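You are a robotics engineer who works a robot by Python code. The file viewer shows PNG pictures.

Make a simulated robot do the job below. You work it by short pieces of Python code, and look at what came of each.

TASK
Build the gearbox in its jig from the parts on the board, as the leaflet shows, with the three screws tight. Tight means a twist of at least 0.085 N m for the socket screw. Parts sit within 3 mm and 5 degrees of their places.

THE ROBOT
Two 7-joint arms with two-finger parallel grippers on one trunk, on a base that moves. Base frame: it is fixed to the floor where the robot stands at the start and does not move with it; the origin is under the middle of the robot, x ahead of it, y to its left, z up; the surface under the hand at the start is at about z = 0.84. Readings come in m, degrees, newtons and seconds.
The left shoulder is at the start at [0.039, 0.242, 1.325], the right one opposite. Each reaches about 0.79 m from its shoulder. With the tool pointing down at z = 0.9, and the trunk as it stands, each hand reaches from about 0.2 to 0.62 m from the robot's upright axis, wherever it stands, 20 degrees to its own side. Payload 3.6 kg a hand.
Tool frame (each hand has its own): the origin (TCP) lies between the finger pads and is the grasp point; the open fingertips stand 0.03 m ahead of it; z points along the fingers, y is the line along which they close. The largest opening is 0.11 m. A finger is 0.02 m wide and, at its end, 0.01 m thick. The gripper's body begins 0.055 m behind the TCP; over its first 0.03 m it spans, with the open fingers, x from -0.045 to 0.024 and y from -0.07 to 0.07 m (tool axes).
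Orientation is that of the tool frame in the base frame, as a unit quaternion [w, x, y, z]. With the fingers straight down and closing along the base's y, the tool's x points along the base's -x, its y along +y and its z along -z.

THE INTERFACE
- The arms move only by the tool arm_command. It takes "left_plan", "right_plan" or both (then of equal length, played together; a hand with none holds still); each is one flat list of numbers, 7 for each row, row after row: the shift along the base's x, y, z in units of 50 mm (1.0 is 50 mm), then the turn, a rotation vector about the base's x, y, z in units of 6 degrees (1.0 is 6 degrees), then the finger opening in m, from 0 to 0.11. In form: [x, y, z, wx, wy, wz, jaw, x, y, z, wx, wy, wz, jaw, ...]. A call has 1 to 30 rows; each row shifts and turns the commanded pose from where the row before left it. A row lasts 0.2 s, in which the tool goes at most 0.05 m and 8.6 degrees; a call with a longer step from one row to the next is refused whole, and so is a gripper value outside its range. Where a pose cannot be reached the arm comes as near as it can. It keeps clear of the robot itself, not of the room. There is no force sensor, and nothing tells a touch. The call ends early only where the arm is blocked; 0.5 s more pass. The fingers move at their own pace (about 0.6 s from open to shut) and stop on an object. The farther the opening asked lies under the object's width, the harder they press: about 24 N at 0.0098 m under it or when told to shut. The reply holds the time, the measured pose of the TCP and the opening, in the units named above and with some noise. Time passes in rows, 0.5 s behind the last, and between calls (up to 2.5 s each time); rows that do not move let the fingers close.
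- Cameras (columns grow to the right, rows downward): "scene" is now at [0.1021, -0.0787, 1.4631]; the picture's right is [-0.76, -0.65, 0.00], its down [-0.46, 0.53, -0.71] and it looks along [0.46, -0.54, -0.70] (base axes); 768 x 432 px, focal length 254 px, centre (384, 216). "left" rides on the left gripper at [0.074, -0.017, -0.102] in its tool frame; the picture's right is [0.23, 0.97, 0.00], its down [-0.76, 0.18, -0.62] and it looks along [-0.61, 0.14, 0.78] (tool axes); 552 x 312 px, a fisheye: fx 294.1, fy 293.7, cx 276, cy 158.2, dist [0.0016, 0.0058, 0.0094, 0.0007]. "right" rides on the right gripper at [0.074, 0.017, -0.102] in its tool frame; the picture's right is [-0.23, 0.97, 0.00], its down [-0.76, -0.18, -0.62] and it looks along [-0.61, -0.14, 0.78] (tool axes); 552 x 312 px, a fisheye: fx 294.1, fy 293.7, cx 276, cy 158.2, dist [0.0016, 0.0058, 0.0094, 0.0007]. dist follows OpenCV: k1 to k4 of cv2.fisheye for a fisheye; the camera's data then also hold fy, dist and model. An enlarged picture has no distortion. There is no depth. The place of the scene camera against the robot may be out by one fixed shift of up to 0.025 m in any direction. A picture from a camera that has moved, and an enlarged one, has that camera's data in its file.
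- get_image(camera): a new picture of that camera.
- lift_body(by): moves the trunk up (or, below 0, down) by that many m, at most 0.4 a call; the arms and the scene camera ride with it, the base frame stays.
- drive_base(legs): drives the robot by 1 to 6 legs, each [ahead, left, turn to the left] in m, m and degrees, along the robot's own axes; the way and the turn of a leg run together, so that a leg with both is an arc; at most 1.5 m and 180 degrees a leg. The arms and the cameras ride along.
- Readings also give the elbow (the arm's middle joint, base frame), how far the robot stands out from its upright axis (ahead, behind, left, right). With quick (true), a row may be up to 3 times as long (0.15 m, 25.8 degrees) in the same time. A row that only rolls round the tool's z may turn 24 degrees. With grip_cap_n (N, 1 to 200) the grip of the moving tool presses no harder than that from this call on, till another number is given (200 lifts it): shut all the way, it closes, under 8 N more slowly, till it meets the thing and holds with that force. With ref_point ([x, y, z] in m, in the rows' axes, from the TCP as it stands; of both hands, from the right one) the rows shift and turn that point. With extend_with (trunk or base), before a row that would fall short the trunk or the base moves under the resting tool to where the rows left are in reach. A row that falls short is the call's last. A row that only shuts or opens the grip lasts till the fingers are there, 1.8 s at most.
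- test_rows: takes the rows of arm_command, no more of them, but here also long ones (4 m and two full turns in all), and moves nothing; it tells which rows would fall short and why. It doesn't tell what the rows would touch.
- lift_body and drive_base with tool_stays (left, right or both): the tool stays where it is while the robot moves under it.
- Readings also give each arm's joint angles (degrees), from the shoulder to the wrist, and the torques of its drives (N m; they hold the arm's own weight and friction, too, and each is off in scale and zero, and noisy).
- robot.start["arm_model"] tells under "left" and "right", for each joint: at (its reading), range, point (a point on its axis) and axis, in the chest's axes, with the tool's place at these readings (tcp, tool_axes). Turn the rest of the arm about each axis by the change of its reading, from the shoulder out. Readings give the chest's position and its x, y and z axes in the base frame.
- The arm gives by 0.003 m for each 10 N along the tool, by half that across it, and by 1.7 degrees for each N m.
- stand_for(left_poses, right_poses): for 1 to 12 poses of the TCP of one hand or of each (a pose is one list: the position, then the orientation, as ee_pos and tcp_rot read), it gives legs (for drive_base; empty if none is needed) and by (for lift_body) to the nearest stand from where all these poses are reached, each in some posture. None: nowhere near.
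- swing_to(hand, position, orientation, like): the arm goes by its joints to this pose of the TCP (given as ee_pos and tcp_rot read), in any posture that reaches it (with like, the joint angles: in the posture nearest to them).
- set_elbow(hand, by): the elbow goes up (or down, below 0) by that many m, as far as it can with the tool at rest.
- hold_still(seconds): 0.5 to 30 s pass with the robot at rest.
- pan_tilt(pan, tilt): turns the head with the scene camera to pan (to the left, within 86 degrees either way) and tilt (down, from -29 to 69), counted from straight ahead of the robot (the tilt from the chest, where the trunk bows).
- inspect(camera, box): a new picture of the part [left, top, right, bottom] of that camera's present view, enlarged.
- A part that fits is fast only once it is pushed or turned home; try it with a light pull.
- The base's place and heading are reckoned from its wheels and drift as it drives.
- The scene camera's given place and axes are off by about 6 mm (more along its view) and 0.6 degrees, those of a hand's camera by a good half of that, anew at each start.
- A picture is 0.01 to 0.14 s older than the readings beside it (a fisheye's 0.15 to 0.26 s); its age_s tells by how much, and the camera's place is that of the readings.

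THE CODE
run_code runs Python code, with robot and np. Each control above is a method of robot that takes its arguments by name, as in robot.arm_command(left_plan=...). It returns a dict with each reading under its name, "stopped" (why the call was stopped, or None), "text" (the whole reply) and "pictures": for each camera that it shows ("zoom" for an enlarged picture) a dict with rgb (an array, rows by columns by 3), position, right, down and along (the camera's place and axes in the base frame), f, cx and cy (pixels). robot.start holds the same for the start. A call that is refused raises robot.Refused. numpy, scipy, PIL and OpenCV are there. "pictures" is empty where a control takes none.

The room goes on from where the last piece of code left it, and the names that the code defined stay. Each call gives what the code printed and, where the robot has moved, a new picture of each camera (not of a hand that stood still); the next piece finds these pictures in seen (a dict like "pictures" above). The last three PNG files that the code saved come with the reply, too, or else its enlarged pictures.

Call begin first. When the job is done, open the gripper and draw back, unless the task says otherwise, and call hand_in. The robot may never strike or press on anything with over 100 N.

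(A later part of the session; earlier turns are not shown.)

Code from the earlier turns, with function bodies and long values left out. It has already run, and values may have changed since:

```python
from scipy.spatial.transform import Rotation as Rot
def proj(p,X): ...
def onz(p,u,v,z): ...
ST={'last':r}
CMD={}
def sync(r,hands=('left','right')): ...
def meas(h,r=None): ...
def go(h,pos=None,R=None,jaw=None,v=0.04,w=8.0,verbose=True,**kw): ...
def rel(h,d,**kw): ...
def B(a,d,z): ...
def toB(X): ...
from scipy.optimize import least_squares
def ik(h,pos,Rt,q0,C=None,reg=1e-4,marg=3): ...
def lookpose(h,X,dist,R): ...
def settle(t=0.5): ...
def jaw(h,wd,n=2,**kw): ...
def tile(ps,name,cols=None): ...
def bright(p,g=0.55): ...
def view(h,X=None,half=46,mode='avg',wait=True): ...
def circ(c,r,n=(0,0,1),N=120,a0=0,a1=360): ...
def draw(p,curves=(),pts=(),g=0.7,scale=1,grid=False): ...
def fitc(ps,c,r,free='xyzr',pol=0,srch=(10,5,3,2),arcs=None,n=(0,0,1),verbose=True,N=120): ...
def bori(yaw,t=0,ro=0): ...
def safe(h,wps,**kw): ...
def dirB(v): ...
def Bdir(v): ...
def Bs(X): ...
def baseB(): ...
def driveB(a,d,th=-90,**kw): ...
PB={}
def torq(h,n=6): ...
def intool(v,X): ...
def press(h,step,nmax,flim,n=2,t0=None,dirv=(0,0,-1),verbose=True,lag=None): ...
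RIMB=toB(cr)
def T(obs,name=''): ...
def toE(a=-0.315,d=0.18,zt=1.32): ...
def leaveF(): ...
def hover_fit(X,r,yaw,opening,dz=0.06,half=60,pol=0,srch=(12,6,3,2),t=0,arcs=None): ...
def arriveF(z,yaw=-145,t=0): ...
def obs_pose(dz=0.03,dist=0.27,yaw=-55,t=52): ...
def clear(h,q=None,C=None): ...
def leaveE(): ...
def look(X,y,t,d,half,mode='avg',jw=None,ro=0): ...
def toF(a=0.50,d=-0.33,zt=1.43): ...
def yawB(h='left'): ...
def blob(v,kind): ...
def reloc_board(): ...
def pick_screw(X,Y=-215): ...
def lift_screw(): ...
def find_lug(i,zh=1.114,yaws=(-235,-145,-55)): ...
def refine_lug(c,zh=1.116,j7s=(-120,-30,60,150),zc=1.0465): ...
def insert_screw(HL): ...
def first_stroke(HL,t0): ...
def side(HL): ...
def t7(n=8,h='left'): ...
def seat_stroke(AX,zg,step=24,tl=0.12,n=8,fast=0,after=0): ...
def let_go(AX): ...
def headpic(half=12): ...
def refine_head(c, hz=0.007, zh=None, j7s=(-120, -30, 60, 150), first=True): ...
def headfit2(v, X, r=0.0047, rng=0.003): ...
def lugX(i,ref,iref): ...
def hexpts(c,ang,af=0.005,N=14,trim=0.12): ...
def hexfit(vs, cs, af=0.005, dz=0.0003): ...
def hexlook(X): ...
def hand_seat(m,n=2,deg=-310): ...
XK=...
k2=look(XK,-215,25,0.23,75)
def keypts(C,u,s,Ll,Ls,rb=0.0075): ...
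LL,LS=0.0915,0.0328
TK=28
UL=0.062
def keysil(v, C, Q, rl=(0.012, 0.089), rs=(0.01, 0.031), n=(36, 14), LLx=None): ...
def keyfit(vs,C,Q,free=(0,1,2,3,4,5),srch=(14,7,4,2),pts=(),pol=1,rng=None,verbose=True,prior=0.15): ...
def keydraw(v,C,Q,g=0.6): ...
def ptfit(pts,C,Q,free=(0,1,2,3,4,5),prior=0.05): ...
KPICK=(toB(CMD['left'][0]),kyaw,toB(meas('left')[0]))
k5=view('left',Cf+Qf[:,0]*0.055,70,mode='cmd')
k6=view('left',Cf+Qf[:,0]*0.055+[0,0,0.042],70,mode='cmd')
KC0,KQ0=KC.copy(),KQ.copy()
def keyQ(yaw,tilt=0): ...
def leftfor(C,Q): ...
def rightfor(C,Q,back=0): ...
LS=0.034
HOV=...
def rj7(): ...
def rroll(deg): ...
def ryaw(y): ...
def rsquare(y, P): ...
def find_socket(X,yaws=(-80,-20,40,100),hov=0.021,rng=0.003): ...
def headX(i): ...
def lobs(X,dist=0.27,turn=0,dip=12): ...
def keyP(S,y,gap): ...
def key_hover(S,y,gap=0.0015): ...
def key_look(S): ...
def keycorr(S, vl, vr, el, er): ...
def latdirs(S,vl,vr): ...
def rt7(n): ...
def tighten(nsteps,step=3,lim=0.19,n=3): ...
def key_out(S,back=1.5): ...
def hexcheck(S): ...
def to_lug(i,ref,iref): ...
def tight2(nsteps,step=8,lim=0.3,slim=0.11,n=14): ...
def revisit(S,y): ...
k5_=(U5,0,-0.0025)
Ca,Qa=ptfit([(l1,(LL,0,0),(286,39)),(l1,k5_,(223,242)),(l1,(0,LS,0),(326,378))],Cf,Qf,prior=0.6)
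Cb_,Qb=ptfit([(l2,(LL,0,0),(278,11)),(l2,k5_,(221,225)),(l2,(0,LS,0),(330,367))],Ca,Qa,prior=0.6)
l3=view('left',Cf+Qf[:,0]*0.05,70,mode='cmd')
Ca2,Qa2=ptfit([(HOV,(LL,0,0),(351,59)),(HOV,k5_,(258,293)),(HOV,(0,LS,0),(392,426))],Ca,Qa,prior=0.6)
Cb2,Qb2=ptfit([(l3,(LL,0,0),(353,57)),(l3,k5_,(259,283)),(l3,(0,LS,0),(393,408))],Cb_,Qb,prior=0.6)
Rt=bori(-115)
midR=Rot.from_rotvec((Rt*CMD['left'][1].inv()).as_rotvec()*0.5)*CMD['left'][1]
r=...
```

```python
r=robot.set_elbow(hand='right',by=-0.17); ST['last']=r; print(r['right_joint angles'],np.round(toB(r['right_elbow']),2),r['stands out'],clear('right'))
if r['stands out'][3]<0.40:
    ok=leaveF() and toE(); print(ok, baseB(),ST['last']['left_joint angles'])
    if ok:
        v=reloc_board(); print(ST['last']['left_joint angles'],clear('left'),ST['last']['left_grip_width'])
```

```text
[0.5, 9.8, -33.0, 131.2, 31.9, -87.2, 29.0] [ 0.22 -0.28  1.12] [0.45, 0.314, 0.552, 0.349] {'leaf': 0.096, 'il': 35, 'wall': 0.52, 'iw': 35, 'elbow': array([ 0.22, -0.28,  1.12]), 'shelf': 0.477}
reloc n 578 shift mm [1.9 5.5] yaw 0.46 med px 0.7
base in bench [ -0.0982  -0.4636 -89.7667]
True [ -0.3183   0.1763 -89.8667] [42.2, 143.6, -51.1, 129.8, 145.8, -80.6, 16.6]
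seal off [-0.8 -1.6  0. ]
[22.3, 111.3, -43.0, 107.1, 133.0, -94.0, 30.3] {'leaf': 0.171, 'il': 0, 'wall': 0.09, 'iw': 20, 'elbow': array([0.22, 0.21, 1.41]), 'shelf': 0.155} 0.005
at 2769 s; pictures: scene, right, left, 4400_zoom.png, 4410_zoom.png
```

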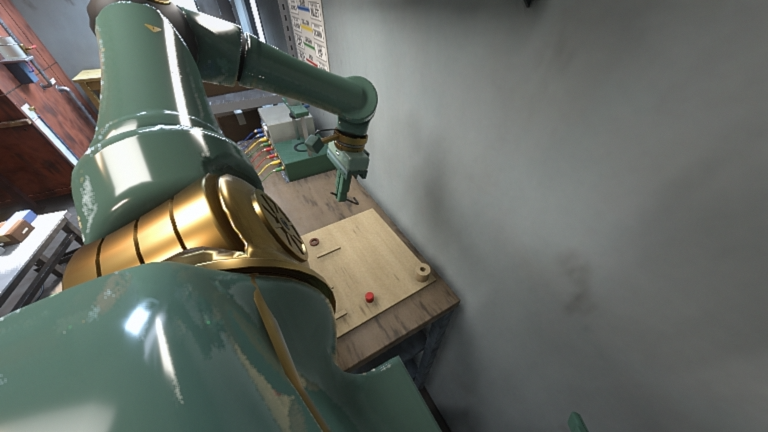

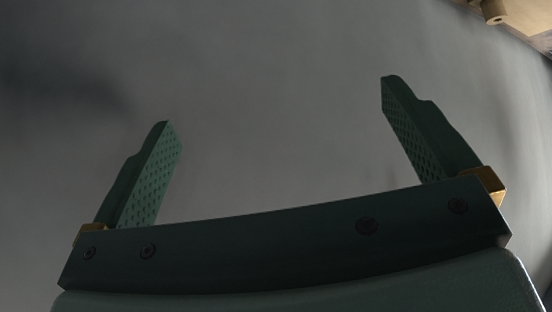

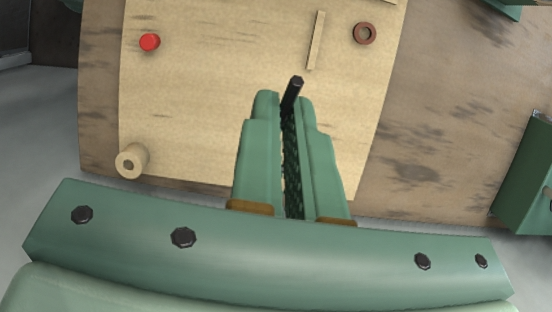

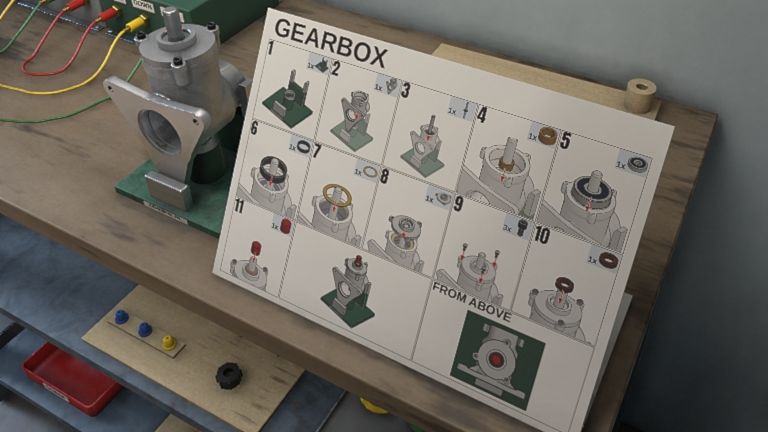

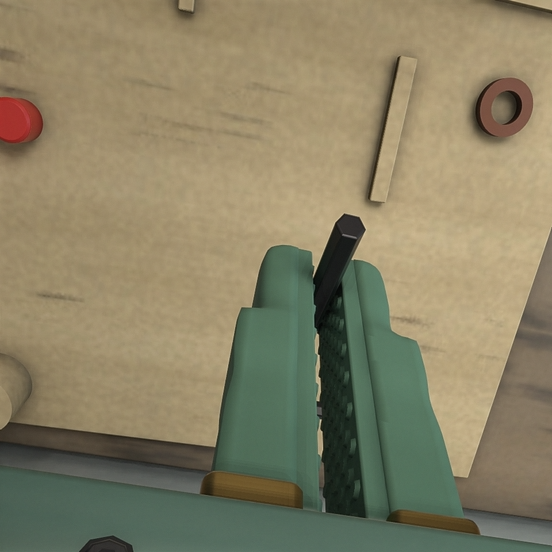

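```python
ok=driveB(-0.385,0.18,tool_stays='left'); sync(ST['last']); print(ok,baseB(),ST['last']['left_joint angles'])
RK=bori(-180+KPICK[1],TK); PKb=B(*KPICK[0])
r=safe('left',[(B(0.2,0.38,1.09),bori(-120,5)),(B(0.2,0.36,1.04),bori(-175,22)),(PKb+[0,0,0.09],RK)],v=0.025,verbose=False); print(ST['last']['left_joint angles'],clear('left'))
r=robot.set_elbow(hand='left',by=0.03); ST['last']=r
go('left',PKb+[0,0,0.042],v=0.008); print(clear('left'))
Pn,Rn=CMD['left']; k7=view('left',Pn+Rn.apply(KC0+KQ0[:,0]*0.055),70,mode='cmd')
tile([bright(k6,0.6),bright(k7,0.6)],'a.png')
```

```text
True [ -0.3862   0.1811 -89.9667] [24.0, 108.1, -45.2, 92.5, 134.1, -98.1, 19.5]
[72.0, 115.0, -117.7, 96.8, 145.5, -67.6, -112.4] {'leaf': 0.044, 'il': 31, 'wall': 0.24, 'iw': 30, 'elbow': array([0.15, 0.12, 1.35]), 'shelf': 0.242}
left t=2777.9 pos=[ 0.4836 -0.4247  0.9209] err_mm=[ 0.8 -0.7 -2.3] rot_err=[0.29 0.01 0.1 ] grip=0.005 q=[52.6, 104.4, -114.3, 91.0, 159.2, -53.7, -130.3] stop=None
{'leaf': 0.038, 'il': 17, 'wall': 0.238, 'iw': 30, 'elbow': array([0.17, 0.18, 1.34]), 'shelf': 0.23}
at 2778 s; pictures: scene, right, left, a.png
```

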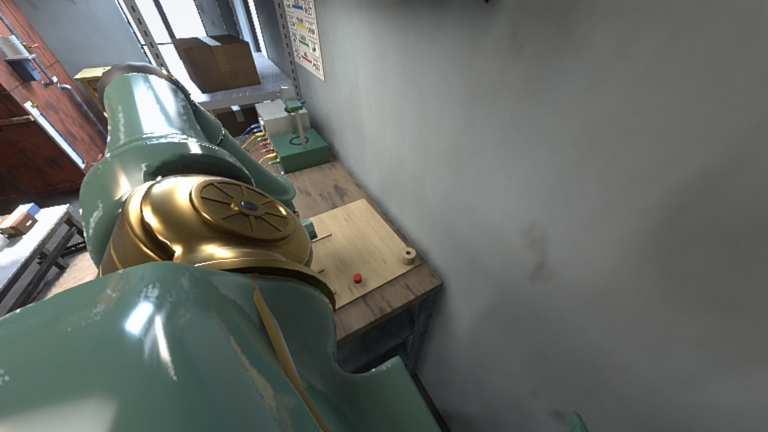

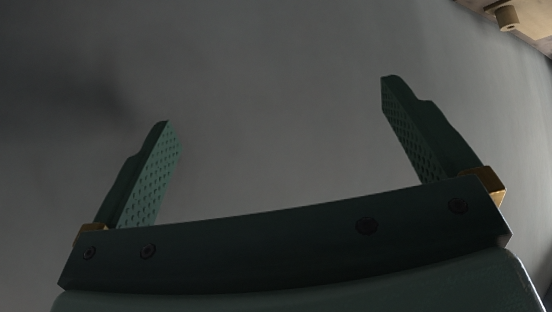

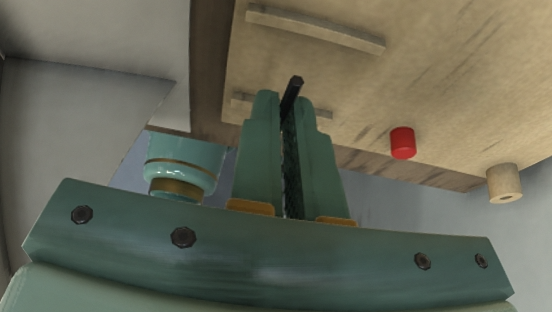

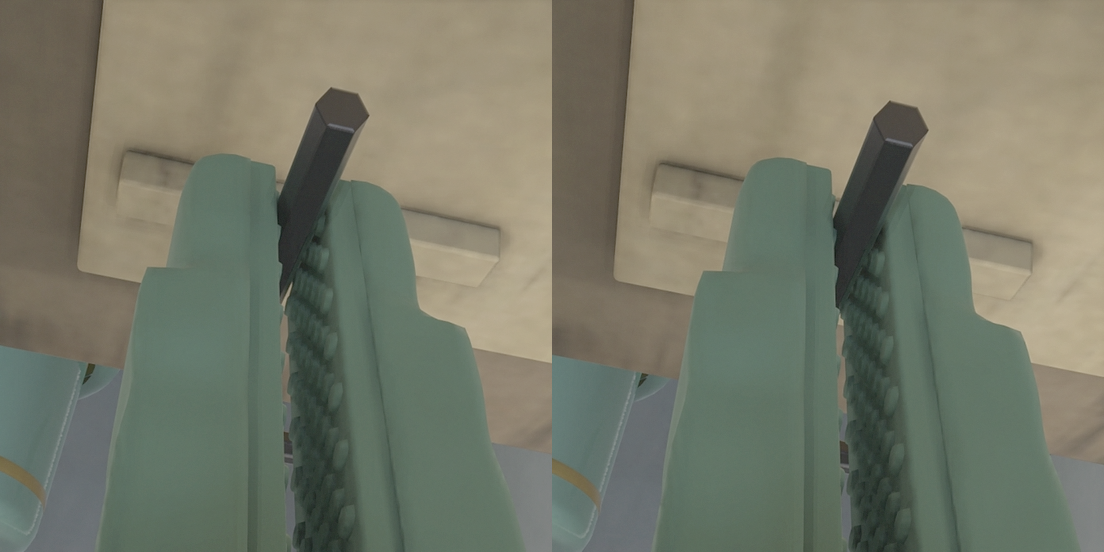

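```python
def lifted(v,dz):
    w=dict(v); w['position']=v['position']+[0,0,dz]; return w
obs=[((118,202),(98,222),0.8565,0),((484,285),(461,299),0.8565,0),((499,228),(479,242),0.8485,0),((78,270),(62,279),0.8485,0),((255,18),(245,21),0.8565,1),((389,52),(382,54),0.8565,1)]
Xt=[intool(k6,onz(lifted(k6['full'] if f_ else k6,0.0015),*a,z_)-[0,0,0.0015]) for a,b,z_,f_ in obs]
def f(x): return np.concatenate([(proj(k7['full'] if o[3] else k7,k7['P']+x*1e-3+k7['R']@X_)[0]-o[1])*(3 if o[3] else 1) for o,X_ in zip(obs,Xt)])
so=least_squares(f,np.zeros(3)); print(np.round(dirB(so.x),1),np.round(so.fun,1))
PKn=k7['P']+so.x*1e-3-[0,0,0.042]+Bdir([0.002,0,0]); print(np.round(dirB(PKn-PKb)*1000,1))
go('left',PKn+[0,0,0.025],v=0.005,verbose=False); go('left',PKn+[0,0,0.008],v=0.003); print(clear('left'))
Pn,Rn=CMD['left']; k8=view('left',Pn+Rn.apply(KC0+KQ0[:,0]*0.055),70,mode='cmd')
tile([bright(k5,0.6),bright(k8,0.6)],'a.png')
```

```text
[-1.5 -4.4  2.7] [-1.5 -5.6  3.6 -0.1  0.1  0.  -1.3  3.8  0.5  1.2 -1.5  1.6]
[ 0.5 -4.4  2.7]
left t=2781.1 pos=[ 0.4851 -0.4201  0.8896] err_mm=[ 0.7 -0.3 -2.3] rot_err=[0.29 0.01 0.1 ] grip=0.005 q=[55.1, 99.0, -122.3, 86.2, 165.1, -50.2, -137.9] stop=None
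{'leaf': 0.028, 'il': 17, 'wall': 0.244, 'iw': 30, 'elbow': array([0.17, 0.19, 1.32]), 'shelf': 0.233}
at 2782 s; pictures: scene, left, a.png
```

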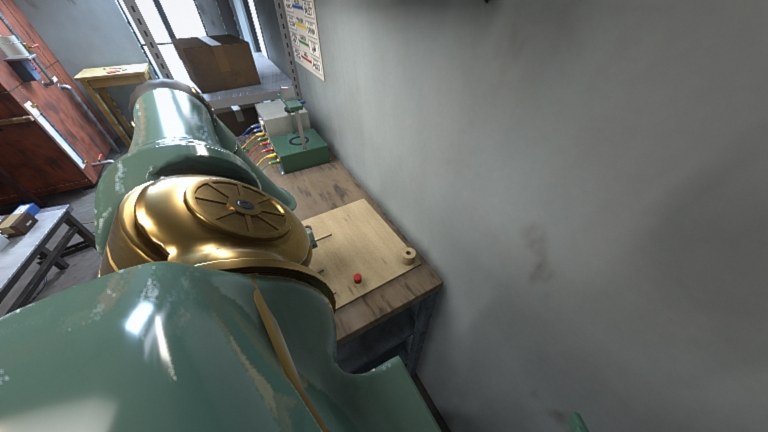

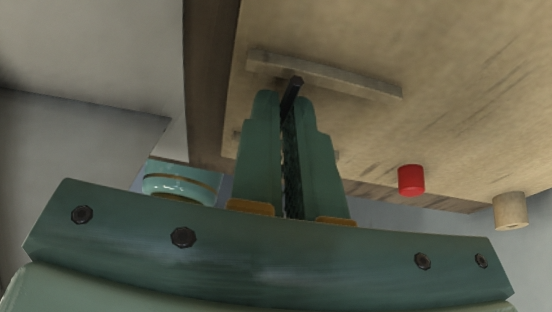

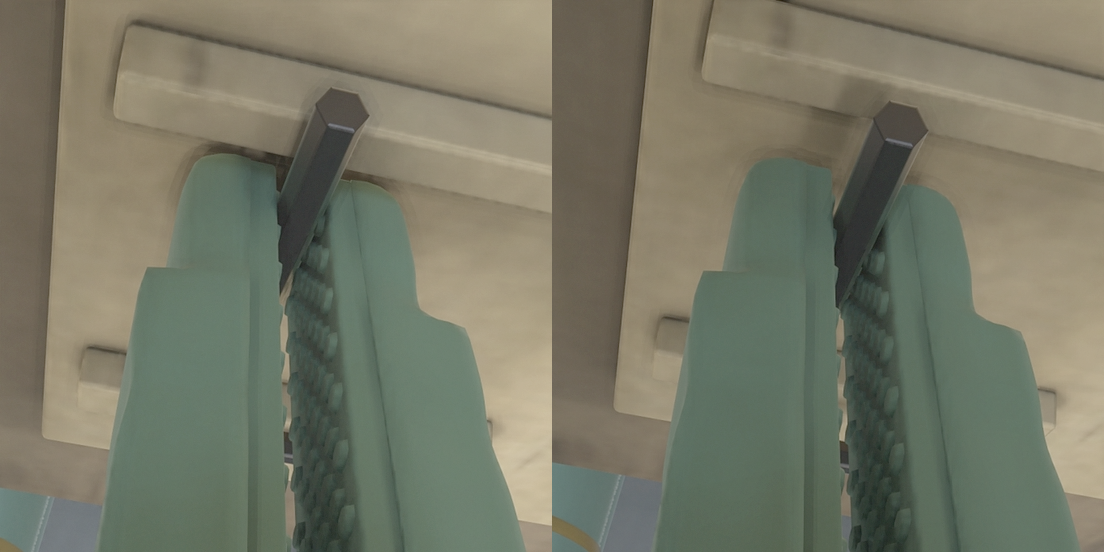

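```python
rel('left',Bdir([0,0.0015,-0.002]),verbose=False); t0=torq('left',4)
press('left',0.001,7,2.5,n=3,t0=t0)
Pn,Rn=CMD['left']; k8=view('left',Pn+Rn.apply(KC0+KQ0[:,0]*0.055),70,mode='cmd')
tile([bright(k5,0.6),bright(k8,0.6)],'a.png'); print(meas('left')[0][2],KPICK[2][2])
```

```text
0.8889 err [-0.  -0.2 -2.1] F [-0.2  0.5  1.2]
0.8879 err [ 0.2 -0.  -1.6] F [-0.5 -0.1  2.4]
0.8869 err [ 0.  -0.7 -1.8] F [ 0.4 -0.2  1.9]
0.8859 err [ 0.3 -0.6 -1.3] F [ 0.2 -0.1  2.3]
0.8849 err [ 0.2 -1.2 -0.5] F [ 0.  -0.6  3.3]
0.8844 0.8823
at 2795 s; pictures: scene, left, a.png
```

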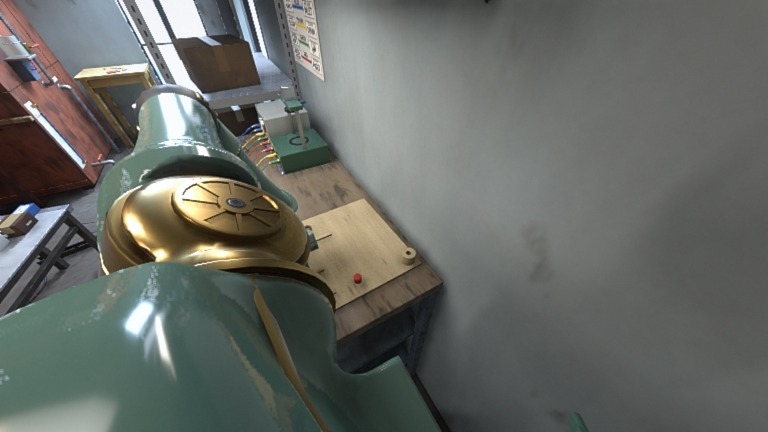

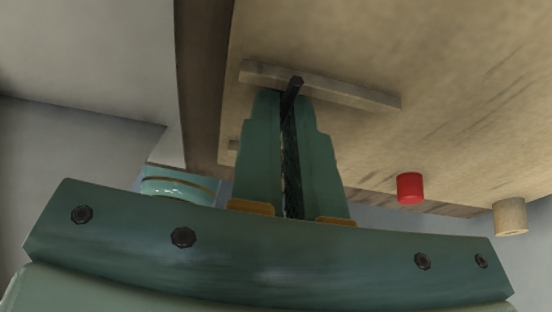

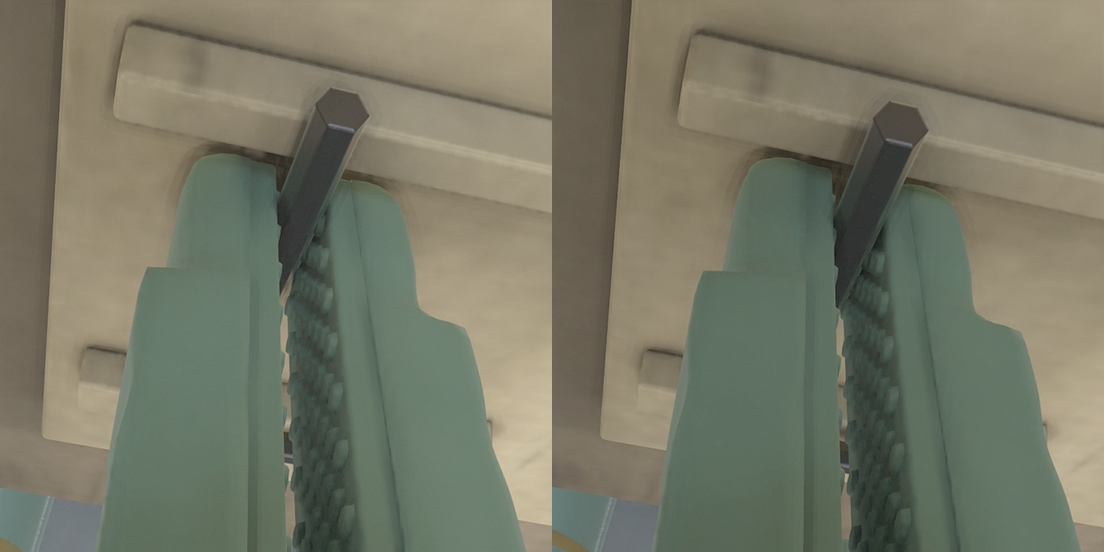

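```python
rel('left',[0,0,0.0006],verbose=False); jaw('left',0.009,3); jaw('left',0.025,3)
rel('left',[0,0,0.016],v=0.004,verbose=False); rel('left',[0,0,0.06],v=0.015,verbose=False); print(clear('left'))
k9=look(XK,-215,25,0.23,75,jw=0.11)
XC=B(0.095,0.415,0.865)
c1=view('left',XC,26)
tile([bright(k2,0.7),bright(k9,0.7),bright(c1,0.7)],'a.png')
for y,t,d in [(-180,25,0.22),(-135,10,0.24),(-90,0,0.24),(-90,-15,0.28)]:
    w_=lookpose('left',XC,d,bori(y,t)); q=np.array(ST['last']['left_joint angles']); q[6]+=y+215; q,e=ik('left',w_[0],w_[1],q); print(y,t,d,np.round(toB(w_[0]),3),np.round(q),round(e,4),clear('left',q))
```

```text
{'leaf': 0.044, 'il': 31, 'wall': 0.245, 'iw': 30, 'elbow': array([0.16, 0.14, 1.36]), 'shelf': 0.233}
[0.172 0.344 0.96 ] [58.4, 101.0, -100.6, 93.0, 136.0, -76.8, -125.4] {'leaf': 0.115, 'il': 15, 'wall': 0.172, 'iw': 20, 'elbow': array([0.17, 0.19, 1.33]), 'shelf': 0.229}
-180 25 0.22 [0.153 0.423 0.961] [  62.   97. -100.   90.  143.  -67.  -99.] 0.0 {'leaf': 0.128, 'il': 14, 'wall': 0.105, 'iw': 30, 'elbow': array([0.17, 0.21, 1.32]), 'shelf': 0.23}
-135 10 0.24 [0.129 0.39  0.989] [  64.  112. -100.  118.  103.  -51.  -28.] 0.0 {'leaf': 0.088, 'il': 33, 'wall': 0.162, 'iw': 30, 'elbow': array([0.16, 0.14, 1.36]), 'shelf': 0.233}
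-90 0 0.24 [0.102 0.396 0.995] [ 65. 107. -97. 125.  94. -67.  40.] 0.0 {'leaf': 0.091, 'il': 33, 'wall': 0.162, 'iw': 32, 'elbow': array([0.16, 0.16, 1.35]), 'shelf': 0.231}
-90 -15 0.28 [0.1   0.426 1.035] [  65.   97.  -84.  117.  119. -100.   51.] 0.0 {'leaf': 0.16, 'il': 4, 'wall': 0.086, 'iw': 20, 'elbow': array([0.17, 0.22, 1.33]), 'shelf': 0.225}
at 2802 s; pictures: scene, left, a.png
```

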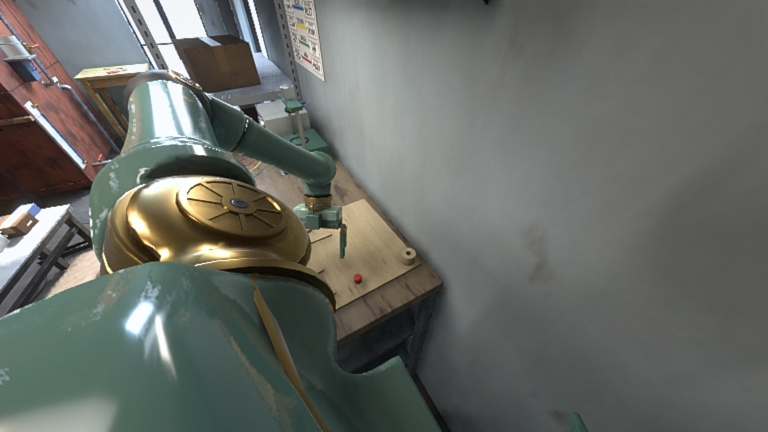

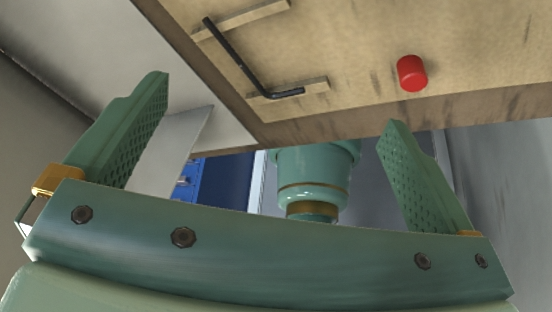

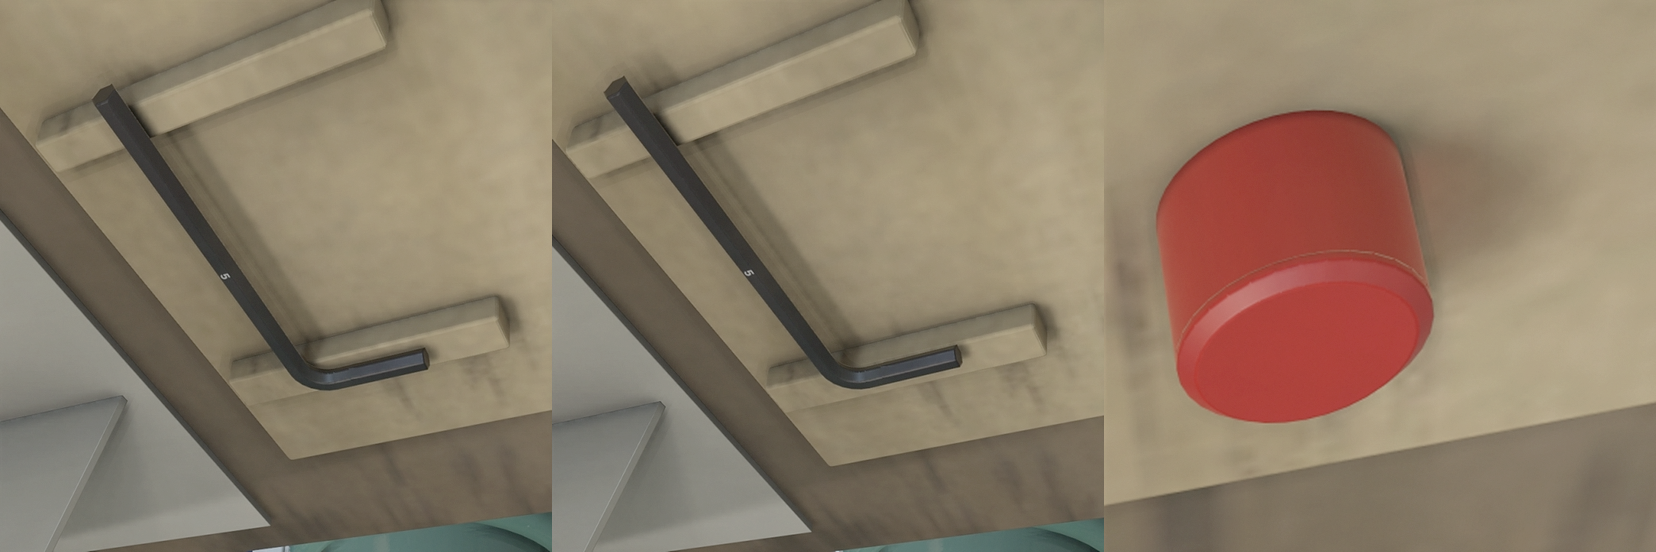

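```python
r=safe('left',[(B(0.16,0.39,1.0),bori(-160,12))],v=0.025,verbose=False)
c2=look(XC,-100,0,0.24,26)
RD=np.array([-1.,1.,1.])
X0=T([(c1,200,351),(c2,*blob(c2,'cap'))],'cap rough')
tile([bright(c1,0.7),bright(c2,0.7)],'a.png')
```

```text
[0.105 0.397 0.995] [43.2, 107.0, -80.5, 124.4, 93.9, -59.1, 28.9] {'leaf': 0.09, 'il': 33, 'wall': 0.162, 'iw': 32, 'elbow': array([0.16, 0.18, 1.37]), 'shelf': 0.209}
cap rough [0.0925 0.4082 0.8681] [1.6, 1.6]
at 2807 s; pictures: scene, left, a.png
```

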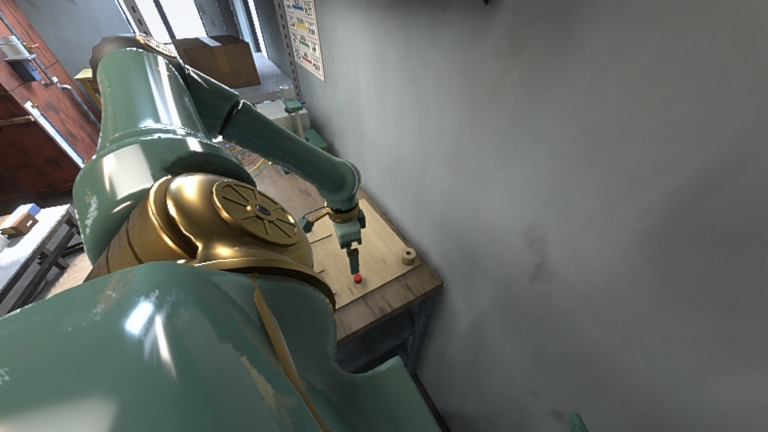

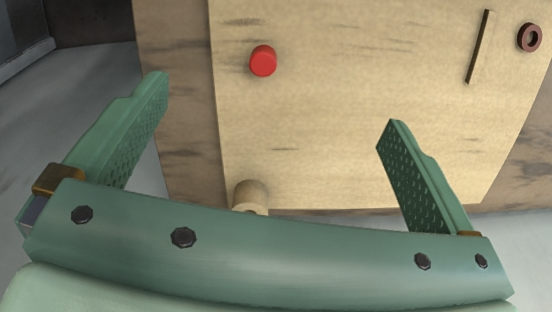

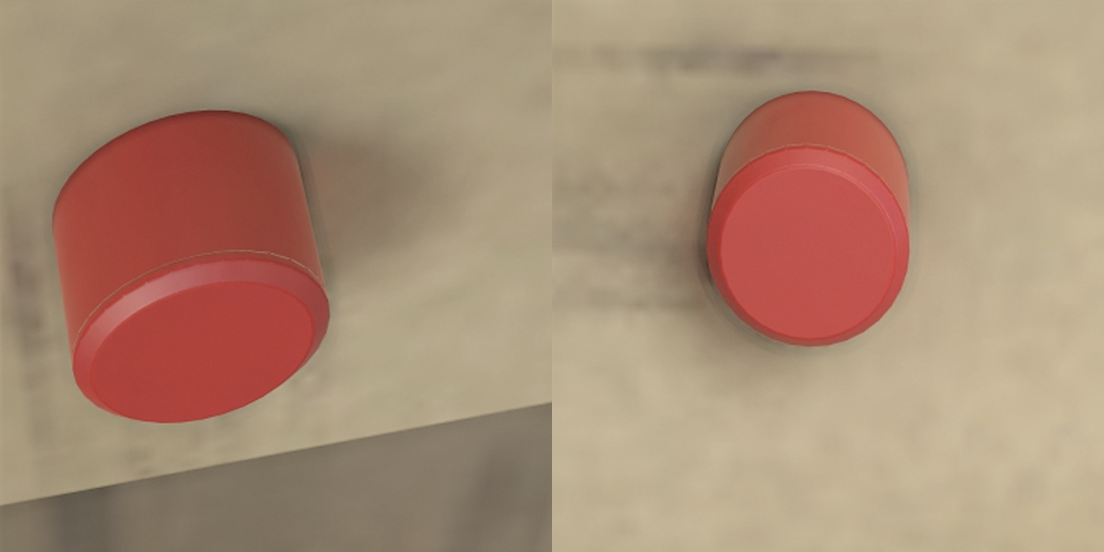

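```python
X0=T([(c1,201,351),(c2,256,252)],'cap top')
cc,rc=fitc([c1,c2],X0,0.0072,free='xyzr',srch=(8,4,2)); print(np.round(toB(cc),4))
PB['cap']=tuple(toB(cc))
cur=[circ(cc,rc),circ(cc-[0,0,0.0015],rc+0.0015),circ(np.r_[cc[:2],0.849],rc+0.0015)]
ims=[draw(c1,cur),draw(c2,cur)]
XSL=B(*PB['seal'])
r=safe('left',[(B(0.25,0.39,1.0),bori(-130,0))],v=0.025,verbose=False)
s1=look(XSL,-180,20,0.20,36)
tile(ims+[bright(s1,0.6)],'a.png')
```

```text
cap top [0.093  0.4097 0.8694] [0.04, 0.04]
numpy/_core/fromnumeric.py:3860: RuntimeWarning: Mean of empty slice.
  return _methods._mean(a, axis=axis, dtype=dtype,
numpy/_core/_methods.py:144: RuntimeWarning: invalid value encountered in scalar divide
  ret = ret.dtype.type(ret / rcount)
circle [ 0.384  -0.5227  0.8694] dia mm 14.4 med px [nan, nan] n [0, 0]
[0.093  0.4097 0.8694]
NOT IN REACH left hand would fall short: row 1 (row 1: the arm is stretched; short by 0.031 m and 11.0 degrees; the last pose is in reach with the trunk moved by -0.2 m; with extend_with the robot looks for a place from which the rows are in reach)
Traceback (most recent call last):
  File "code234", line 10, in <module>
    tile(ims+[bright(s1,0.6)],'a.png')
              ~~~~~~^^^^^^^^
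  File "code28", line 19, in bright
    def bright(p,g=0.55): return (255*(arr(p)/255.)**g).astype(np.uint8)
                                       ~~~^^^
  File "code28", line 12, in arr
    def arr(p): return np.asarray(p['rgb']).astype(np.uint8)
                                  ~^^^^^^^
TypeError: 'NoneType' object is not subscriptable
at 2809 s; pictures: scene, left
```

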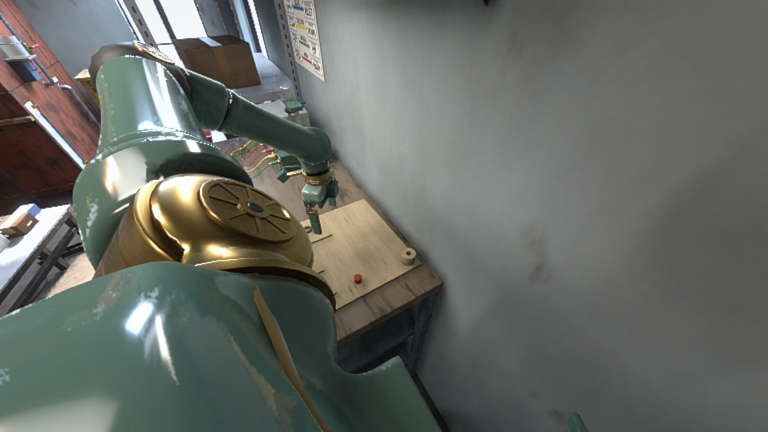

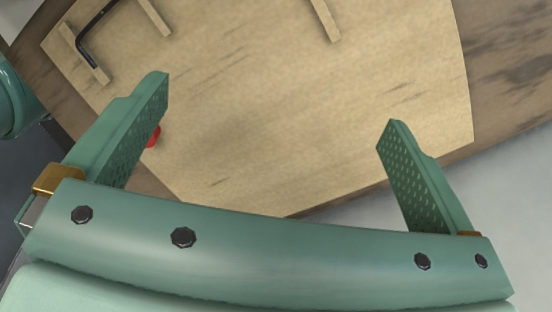

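```python
rcap=np.linalg.norm(onz(c2,156,248,0.868)-onz(c2,358,248,0.868))/2; print('cap dia',rcap*2000)
ok=driveB(-0.315,0.18,tool_stays='left'); sync(ST['last']); print(ok,baseB(),ST['last']['left_joint angles'],clear('left'))
s1=look(XSL,-180,15,0.20,36)
s2_=look(XSL,-120,0,0.20,36)
tile([draw(c1,[circ(X0-[0,0,0.0015],rcap),circ(np.r_[X0[:2],0.849],rcap)])]+[bright(s,0.6) for s in (s1,s2_) if s],'a.png')
```

```text
cap dia 21.79511743914428
True [ -0.3135   0.1824 -89.9667] [45.5, 109.0, -83.0, 111.0, 106.0, -57.5, -21.7] {'leaf': 0.098, 'il': 33, 'wall': 0.154, 'iw': 30, 'elbow': array([0.23, 0.17, 1.38]), 'shelf': 0.212}
[0.382 0.355 0.947] [56.4, 93.0, -106.1, 58.1, 157.2, -71.5, -126.1] {'leaf': 0.103, 'il': 16, 'wall': 0.171, 'iw': 30, 'elbow': array([0.24, 0.23, 1.31]), 'shelf': 0.229}
[0.363 0.347 0.951] [43.3, 103.3, -93.9, 83.7, 125.9, -46.8, -48.9] {'leaf': 0.055, 'il': 33, 'wall': 0.207, 'iw': 30, 'elbow': array([0.24, 0.19, 1.35]), 'shelf': 0.218}
at 2816 s; pictures: scene, right, left, a.png
```

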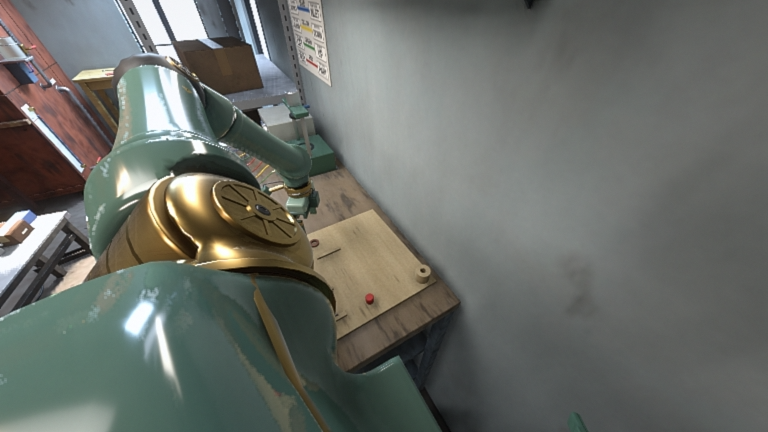

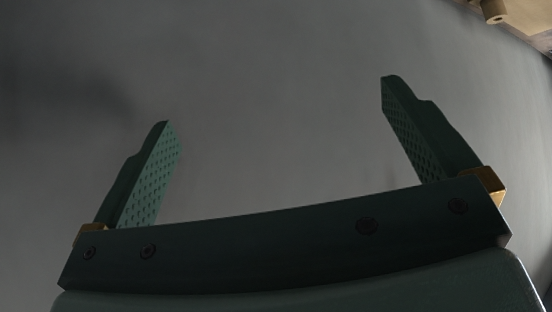

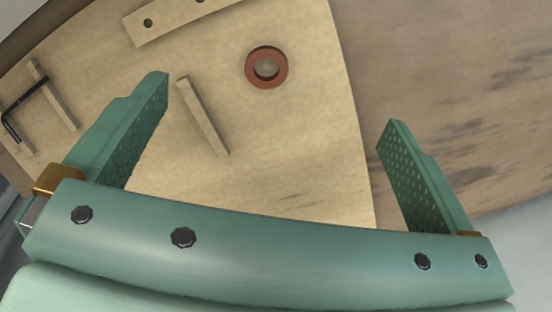

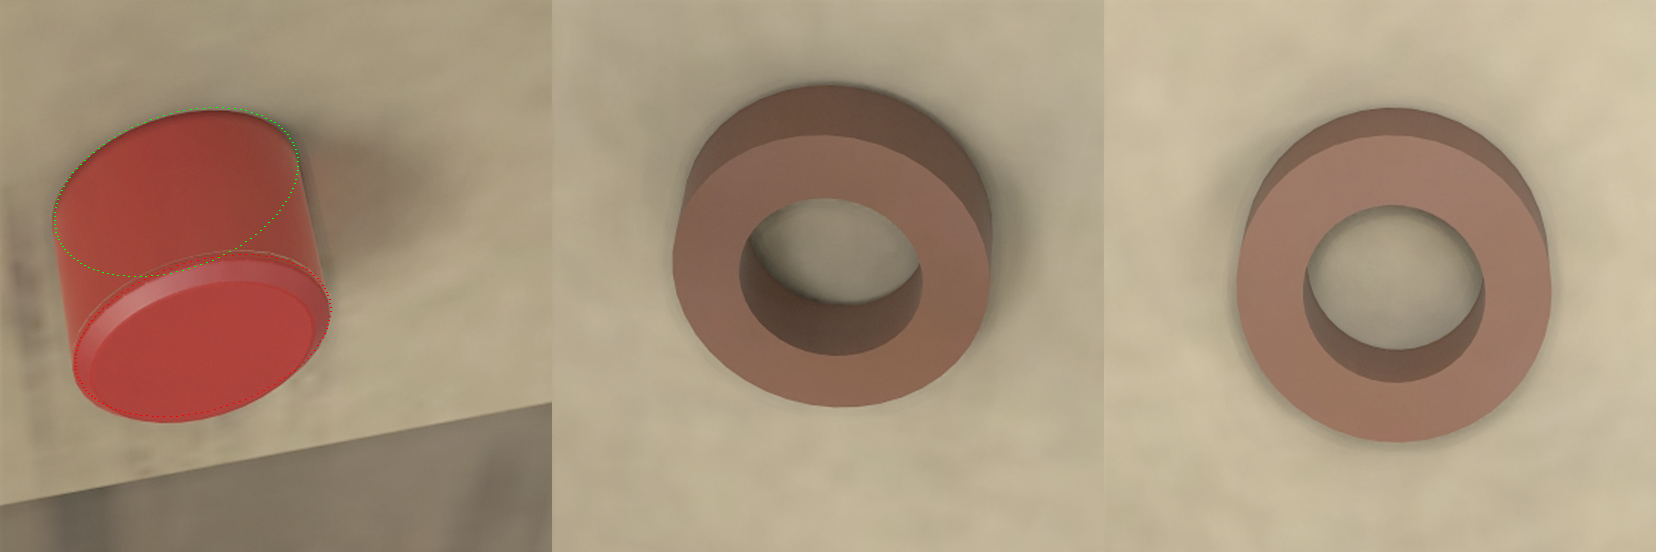

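```python
X1=T([(s1,279,276),(s2_,290,294)],'seal centre')
ci,ri=fitc([s1,s2_],X1,0.0085,free='xyzr',srch=(8,4,2)); co,ro_=fitc([s1,s2_],ci,0.015,free='xyzr',srch=(8,4,2))
def near_arc(v,c,w=60):
    a=np.degrees(np.arctan2(*(v['position']-c)[[1,0]])); return [(a-w,a+w)]
cb,_=fitc([s1],co-[0,0,0.008],ro_,free='z',srch=(14,6,2),arcs=[near_arc(s1,co)]); cb2,_=fitc([s2_],co-[0,0,0.008],ro_,free='z',srch=(14,6,2),arcs=[near_arc(s2_,co)])
print(np.round(toB(co),4),'height',(co-cb)[2],(co-cb2)[2])
```

```text
seal centre [0.3548 0.3468 0.8588] [0.47, 0.47]
circle [ 0.6535 -0.5257  0.8592] dia mm 17.23 med px [0.1, 0.91] n [120, 25]
circle [ 0.6534 -0.5257  0.8591] dia mm 29.74 med px [0.1, 0.94] n [118, 30]
circle [ 0.6534 -0.5257  0.8511] dia mm 29.74 med px [0.14] n [40]
circle [ 0.6534 -0.5257  0.8545] dia mm 29.74 med px [0.33] n [40]
[0.3549 0.3464 0.8591] height 0.007996996772827614 0.004553778227258443
at 2816 s; pictures: none, as the robot has not moved
```

```python
RSO,RSI=0.01487,0.00862
BR=np.array([-0.3,1.0,0.3])  # brown inside, tan outside
c,c2_,v=hover_fit(co,RSO,-150,0.048,dz=0.06,half=50,pol=1,srch=(14,6,3,2))
ci,_=fitc(v,c,RSI,free='xyz',srch=(6,3,2)); print(np.round(dirB(ci-c)*1000,2))
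P=np.r_[c2_[:2],c2_[2]+0.026]; go('left',P+[0,0,0.008],v=0.008,verbose=False); go('left',P,v=0.003); print(clear('left'))
v_=view('left',c2_,55,mode='cmd'); c3,_=fitc(v_,c2_,RSO,free='xyz',pol=0,srch=(10,4,2)); print('in tool',np.round(intool(v_,c3)*1000,2))
tile([draw(v,[circ(c2_,RSO)]),draw(v_,[circ(c3,RSO),circ(c3,RSI)])],'a.png')
```

```text
circle [ 0.6526 -0.526   0.8591] dia mm 29.74 med px [0.17] n [61]
shift [-0.8  0.5  0. ] free-z [ 0.4 -0.3  0.9] {'leaf': 0.087, 'il': 16, 'wall': 0.188, 'iw': 30, 'elbow': array([0.24, 0.2 , 1.33]), 'shelf': 0.227}
circle [ 0.6526 -0.5259  0.8592] dia mm 17.24 med px [0.11] n [120]
[ 0.04 -0.05  0.08]
left t=2820.5 pos=[ 0.6541 -0.5245  0.8859] err_mm=[ 1.1  1.3 -0.1] rot_err=[0.11 0.02 0.1 ] grip=0.0474 q=[49.0, 94.4, -107.0, 76.9, 126.9, -38.3, -82.8] stop=None
{'leaf': 0.078, 'il': 16, 'wall': 0.19, 'iw': 30, 'elbow': array([0.24, 0.22, 1.31]), 'shelf': 0.229}
circle [ 0.6517 -0.5266  0.8583] dia mm 29.74 med px [0.11] n [120]
in tool [-1.51  0.44 27.65]
at 2821 s; pictures: scene, left, a.png
```

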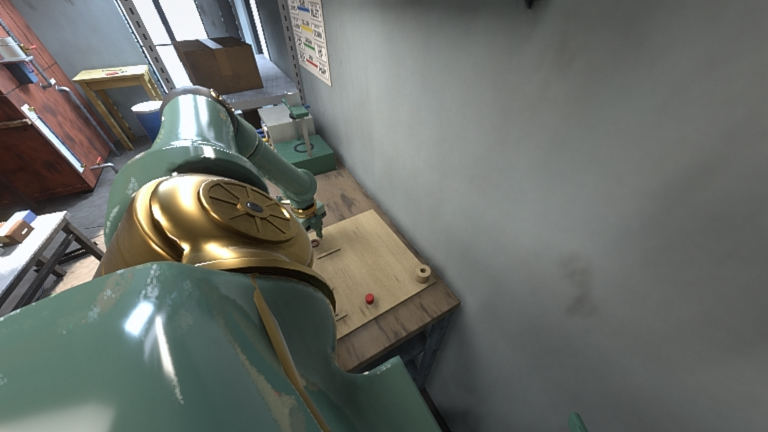

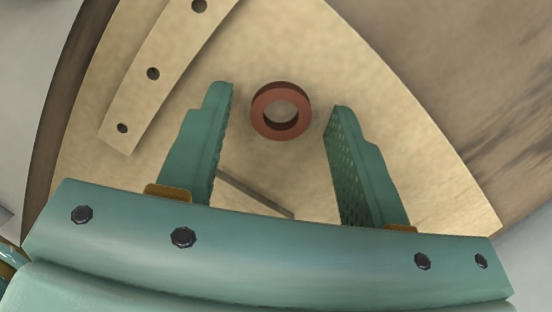

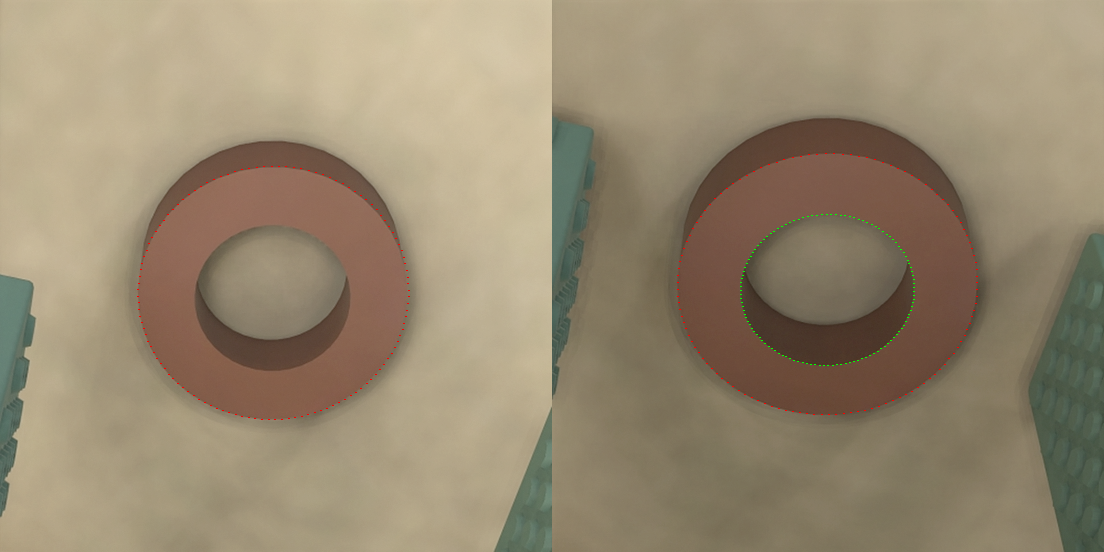

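```python
P=CMD['left'][0]+CMD['left'][1].apply([-0.0009,0.0004,0.0014]); go('left',P+[0,0,0.004],v=0.004,verbose=False); go('left',P,v=0.003)
jaw('left',0.034,3); jaw('left',0.0,4,grip_cap_n=200); print('grip',ST['last']['left_grip_width'])
rel('left',[0,0,0.01],v=0.003,verbose=False); rel('left',[0,0,0.04],v=0.012,verbose=False)
X=CMD['left'][0]+CMD['left'][1].apply([0,0,0.026]); v=view('left',X,50,mode='cmd')
c3,_=fitc(v,X,RSI,free='xy',srch=(14,6,3)); c3,_=fitc(v,c3,RSI,free='xyz',srch=(3,2)); INH=intool(v,c3); print(np.round(INH*1000,2),ST['last']['left_grip_width'])
tile([draw(v,[circ(c3,RSO),circ(c3,RSI)])],'a.png')
```

```text
left t=2822.3 pos=[ 0.6523 -0.5236  0.8846] err_mm=[0.  2.8 0. ] rot_err=[0.11 0.02 0.1 ] grip=0.0474 q=[48.9, 94.1, -107.0, 76.8, 126.8, -38.1, -82.7] stop=None
grip 0.0284
circle [ 0.6518 -0.5265  0.9086] dia mm 17.24 med px [0.14] n [120]
circle [ 0.6519 -0.5265  0.9087] dia mm 17.24 med px [0.1] n [119]
[-0.37 -0.03 25.84] 0.0284
at 2827 s; pictures: scene, left, a.png
```

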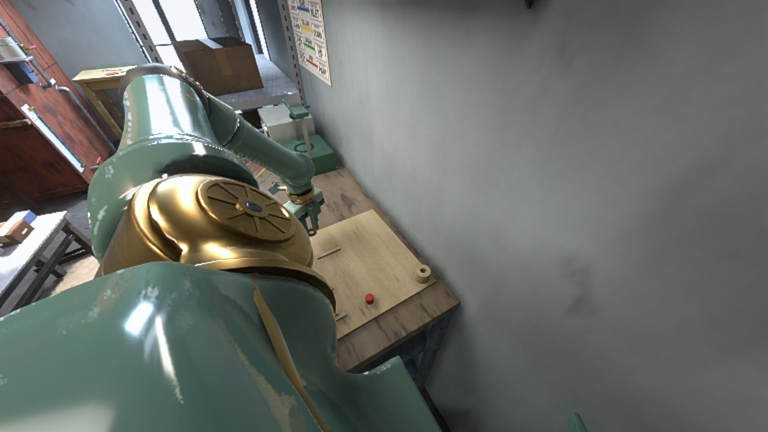

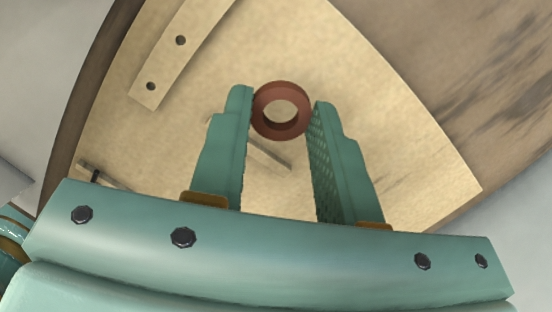

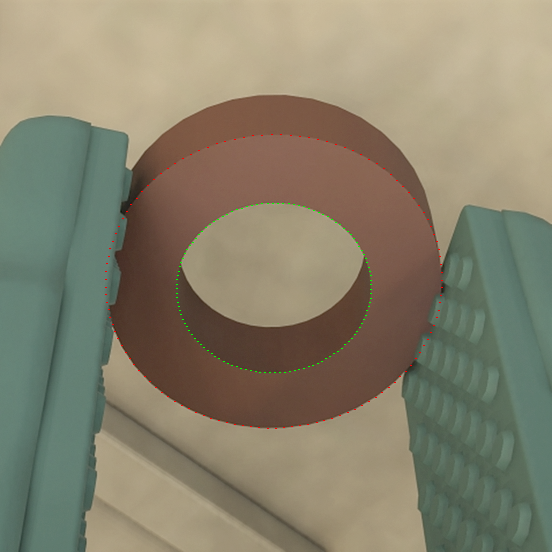

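```python
ok=leaveE() and toF(); print(ok,baseB(),ST['last']['left_grip_width'])
if ok:
    obs_pose(0.04); RIM=B(*RIMB); SHR=RIM.copy(); SHL=RIM.copy(); arriveF(1.14,yaw=-145); go('left',np.r_[RIM[:2],1.134],v=0.003)
    vs=view('right',np.r_[SHR[:2],1.085],34); vl=view('left',np.r_[SHL[:2],1.075],75,mode='cmd')
    C=CMD['left'][0]+CMD['left'][1].apply(INH)
    tile([draw(vs,[circ(np.r_[SHR[:2],1.0893],0.0064),circ(C,RSO)]),draw(vl,[circ(C,RSI),circ(np.r_[SHL[:2],1.057],0.0208)],g=0.9)],'a.png')
```

```text
reloc n 472 shift mm [-4.1  1.3] yaw -0.41 med px 0.42
base in bench [  0.4501  -0.4439 -89.5617]
reloc n 370 shift mm [ 3.6 -5. ] yaw -0.11 med px 0.13
base in bench [  0.4937  -0.3243 -90.0556]
True [  0.4937  -0.3243 -90.0556] 0.0284
left t=2858.7 pos=[ 0.8828 -0.3848  1.1412] err_mm=[-0.9 -3.3  1.2] rot_err=[0.09 0.13 0.25] grip=0.0284 q=[70.0, 13.8, -76.7, 79.1, 106.4, -114.6, 45.5] stop=None
left t=2859.5 pos=[ 0.8835 -0.3827  1.1353] err_mm=[-0.2 -1.2  1.3] rot_err=[0.11 0.02 0.25] grip=0.0284 q=[69.3, 13.7, -76.8, 79.0, 105.5, -114.0, 45.0] stop=None
at 2861 s; pictures: scene, right, left, a.png
```

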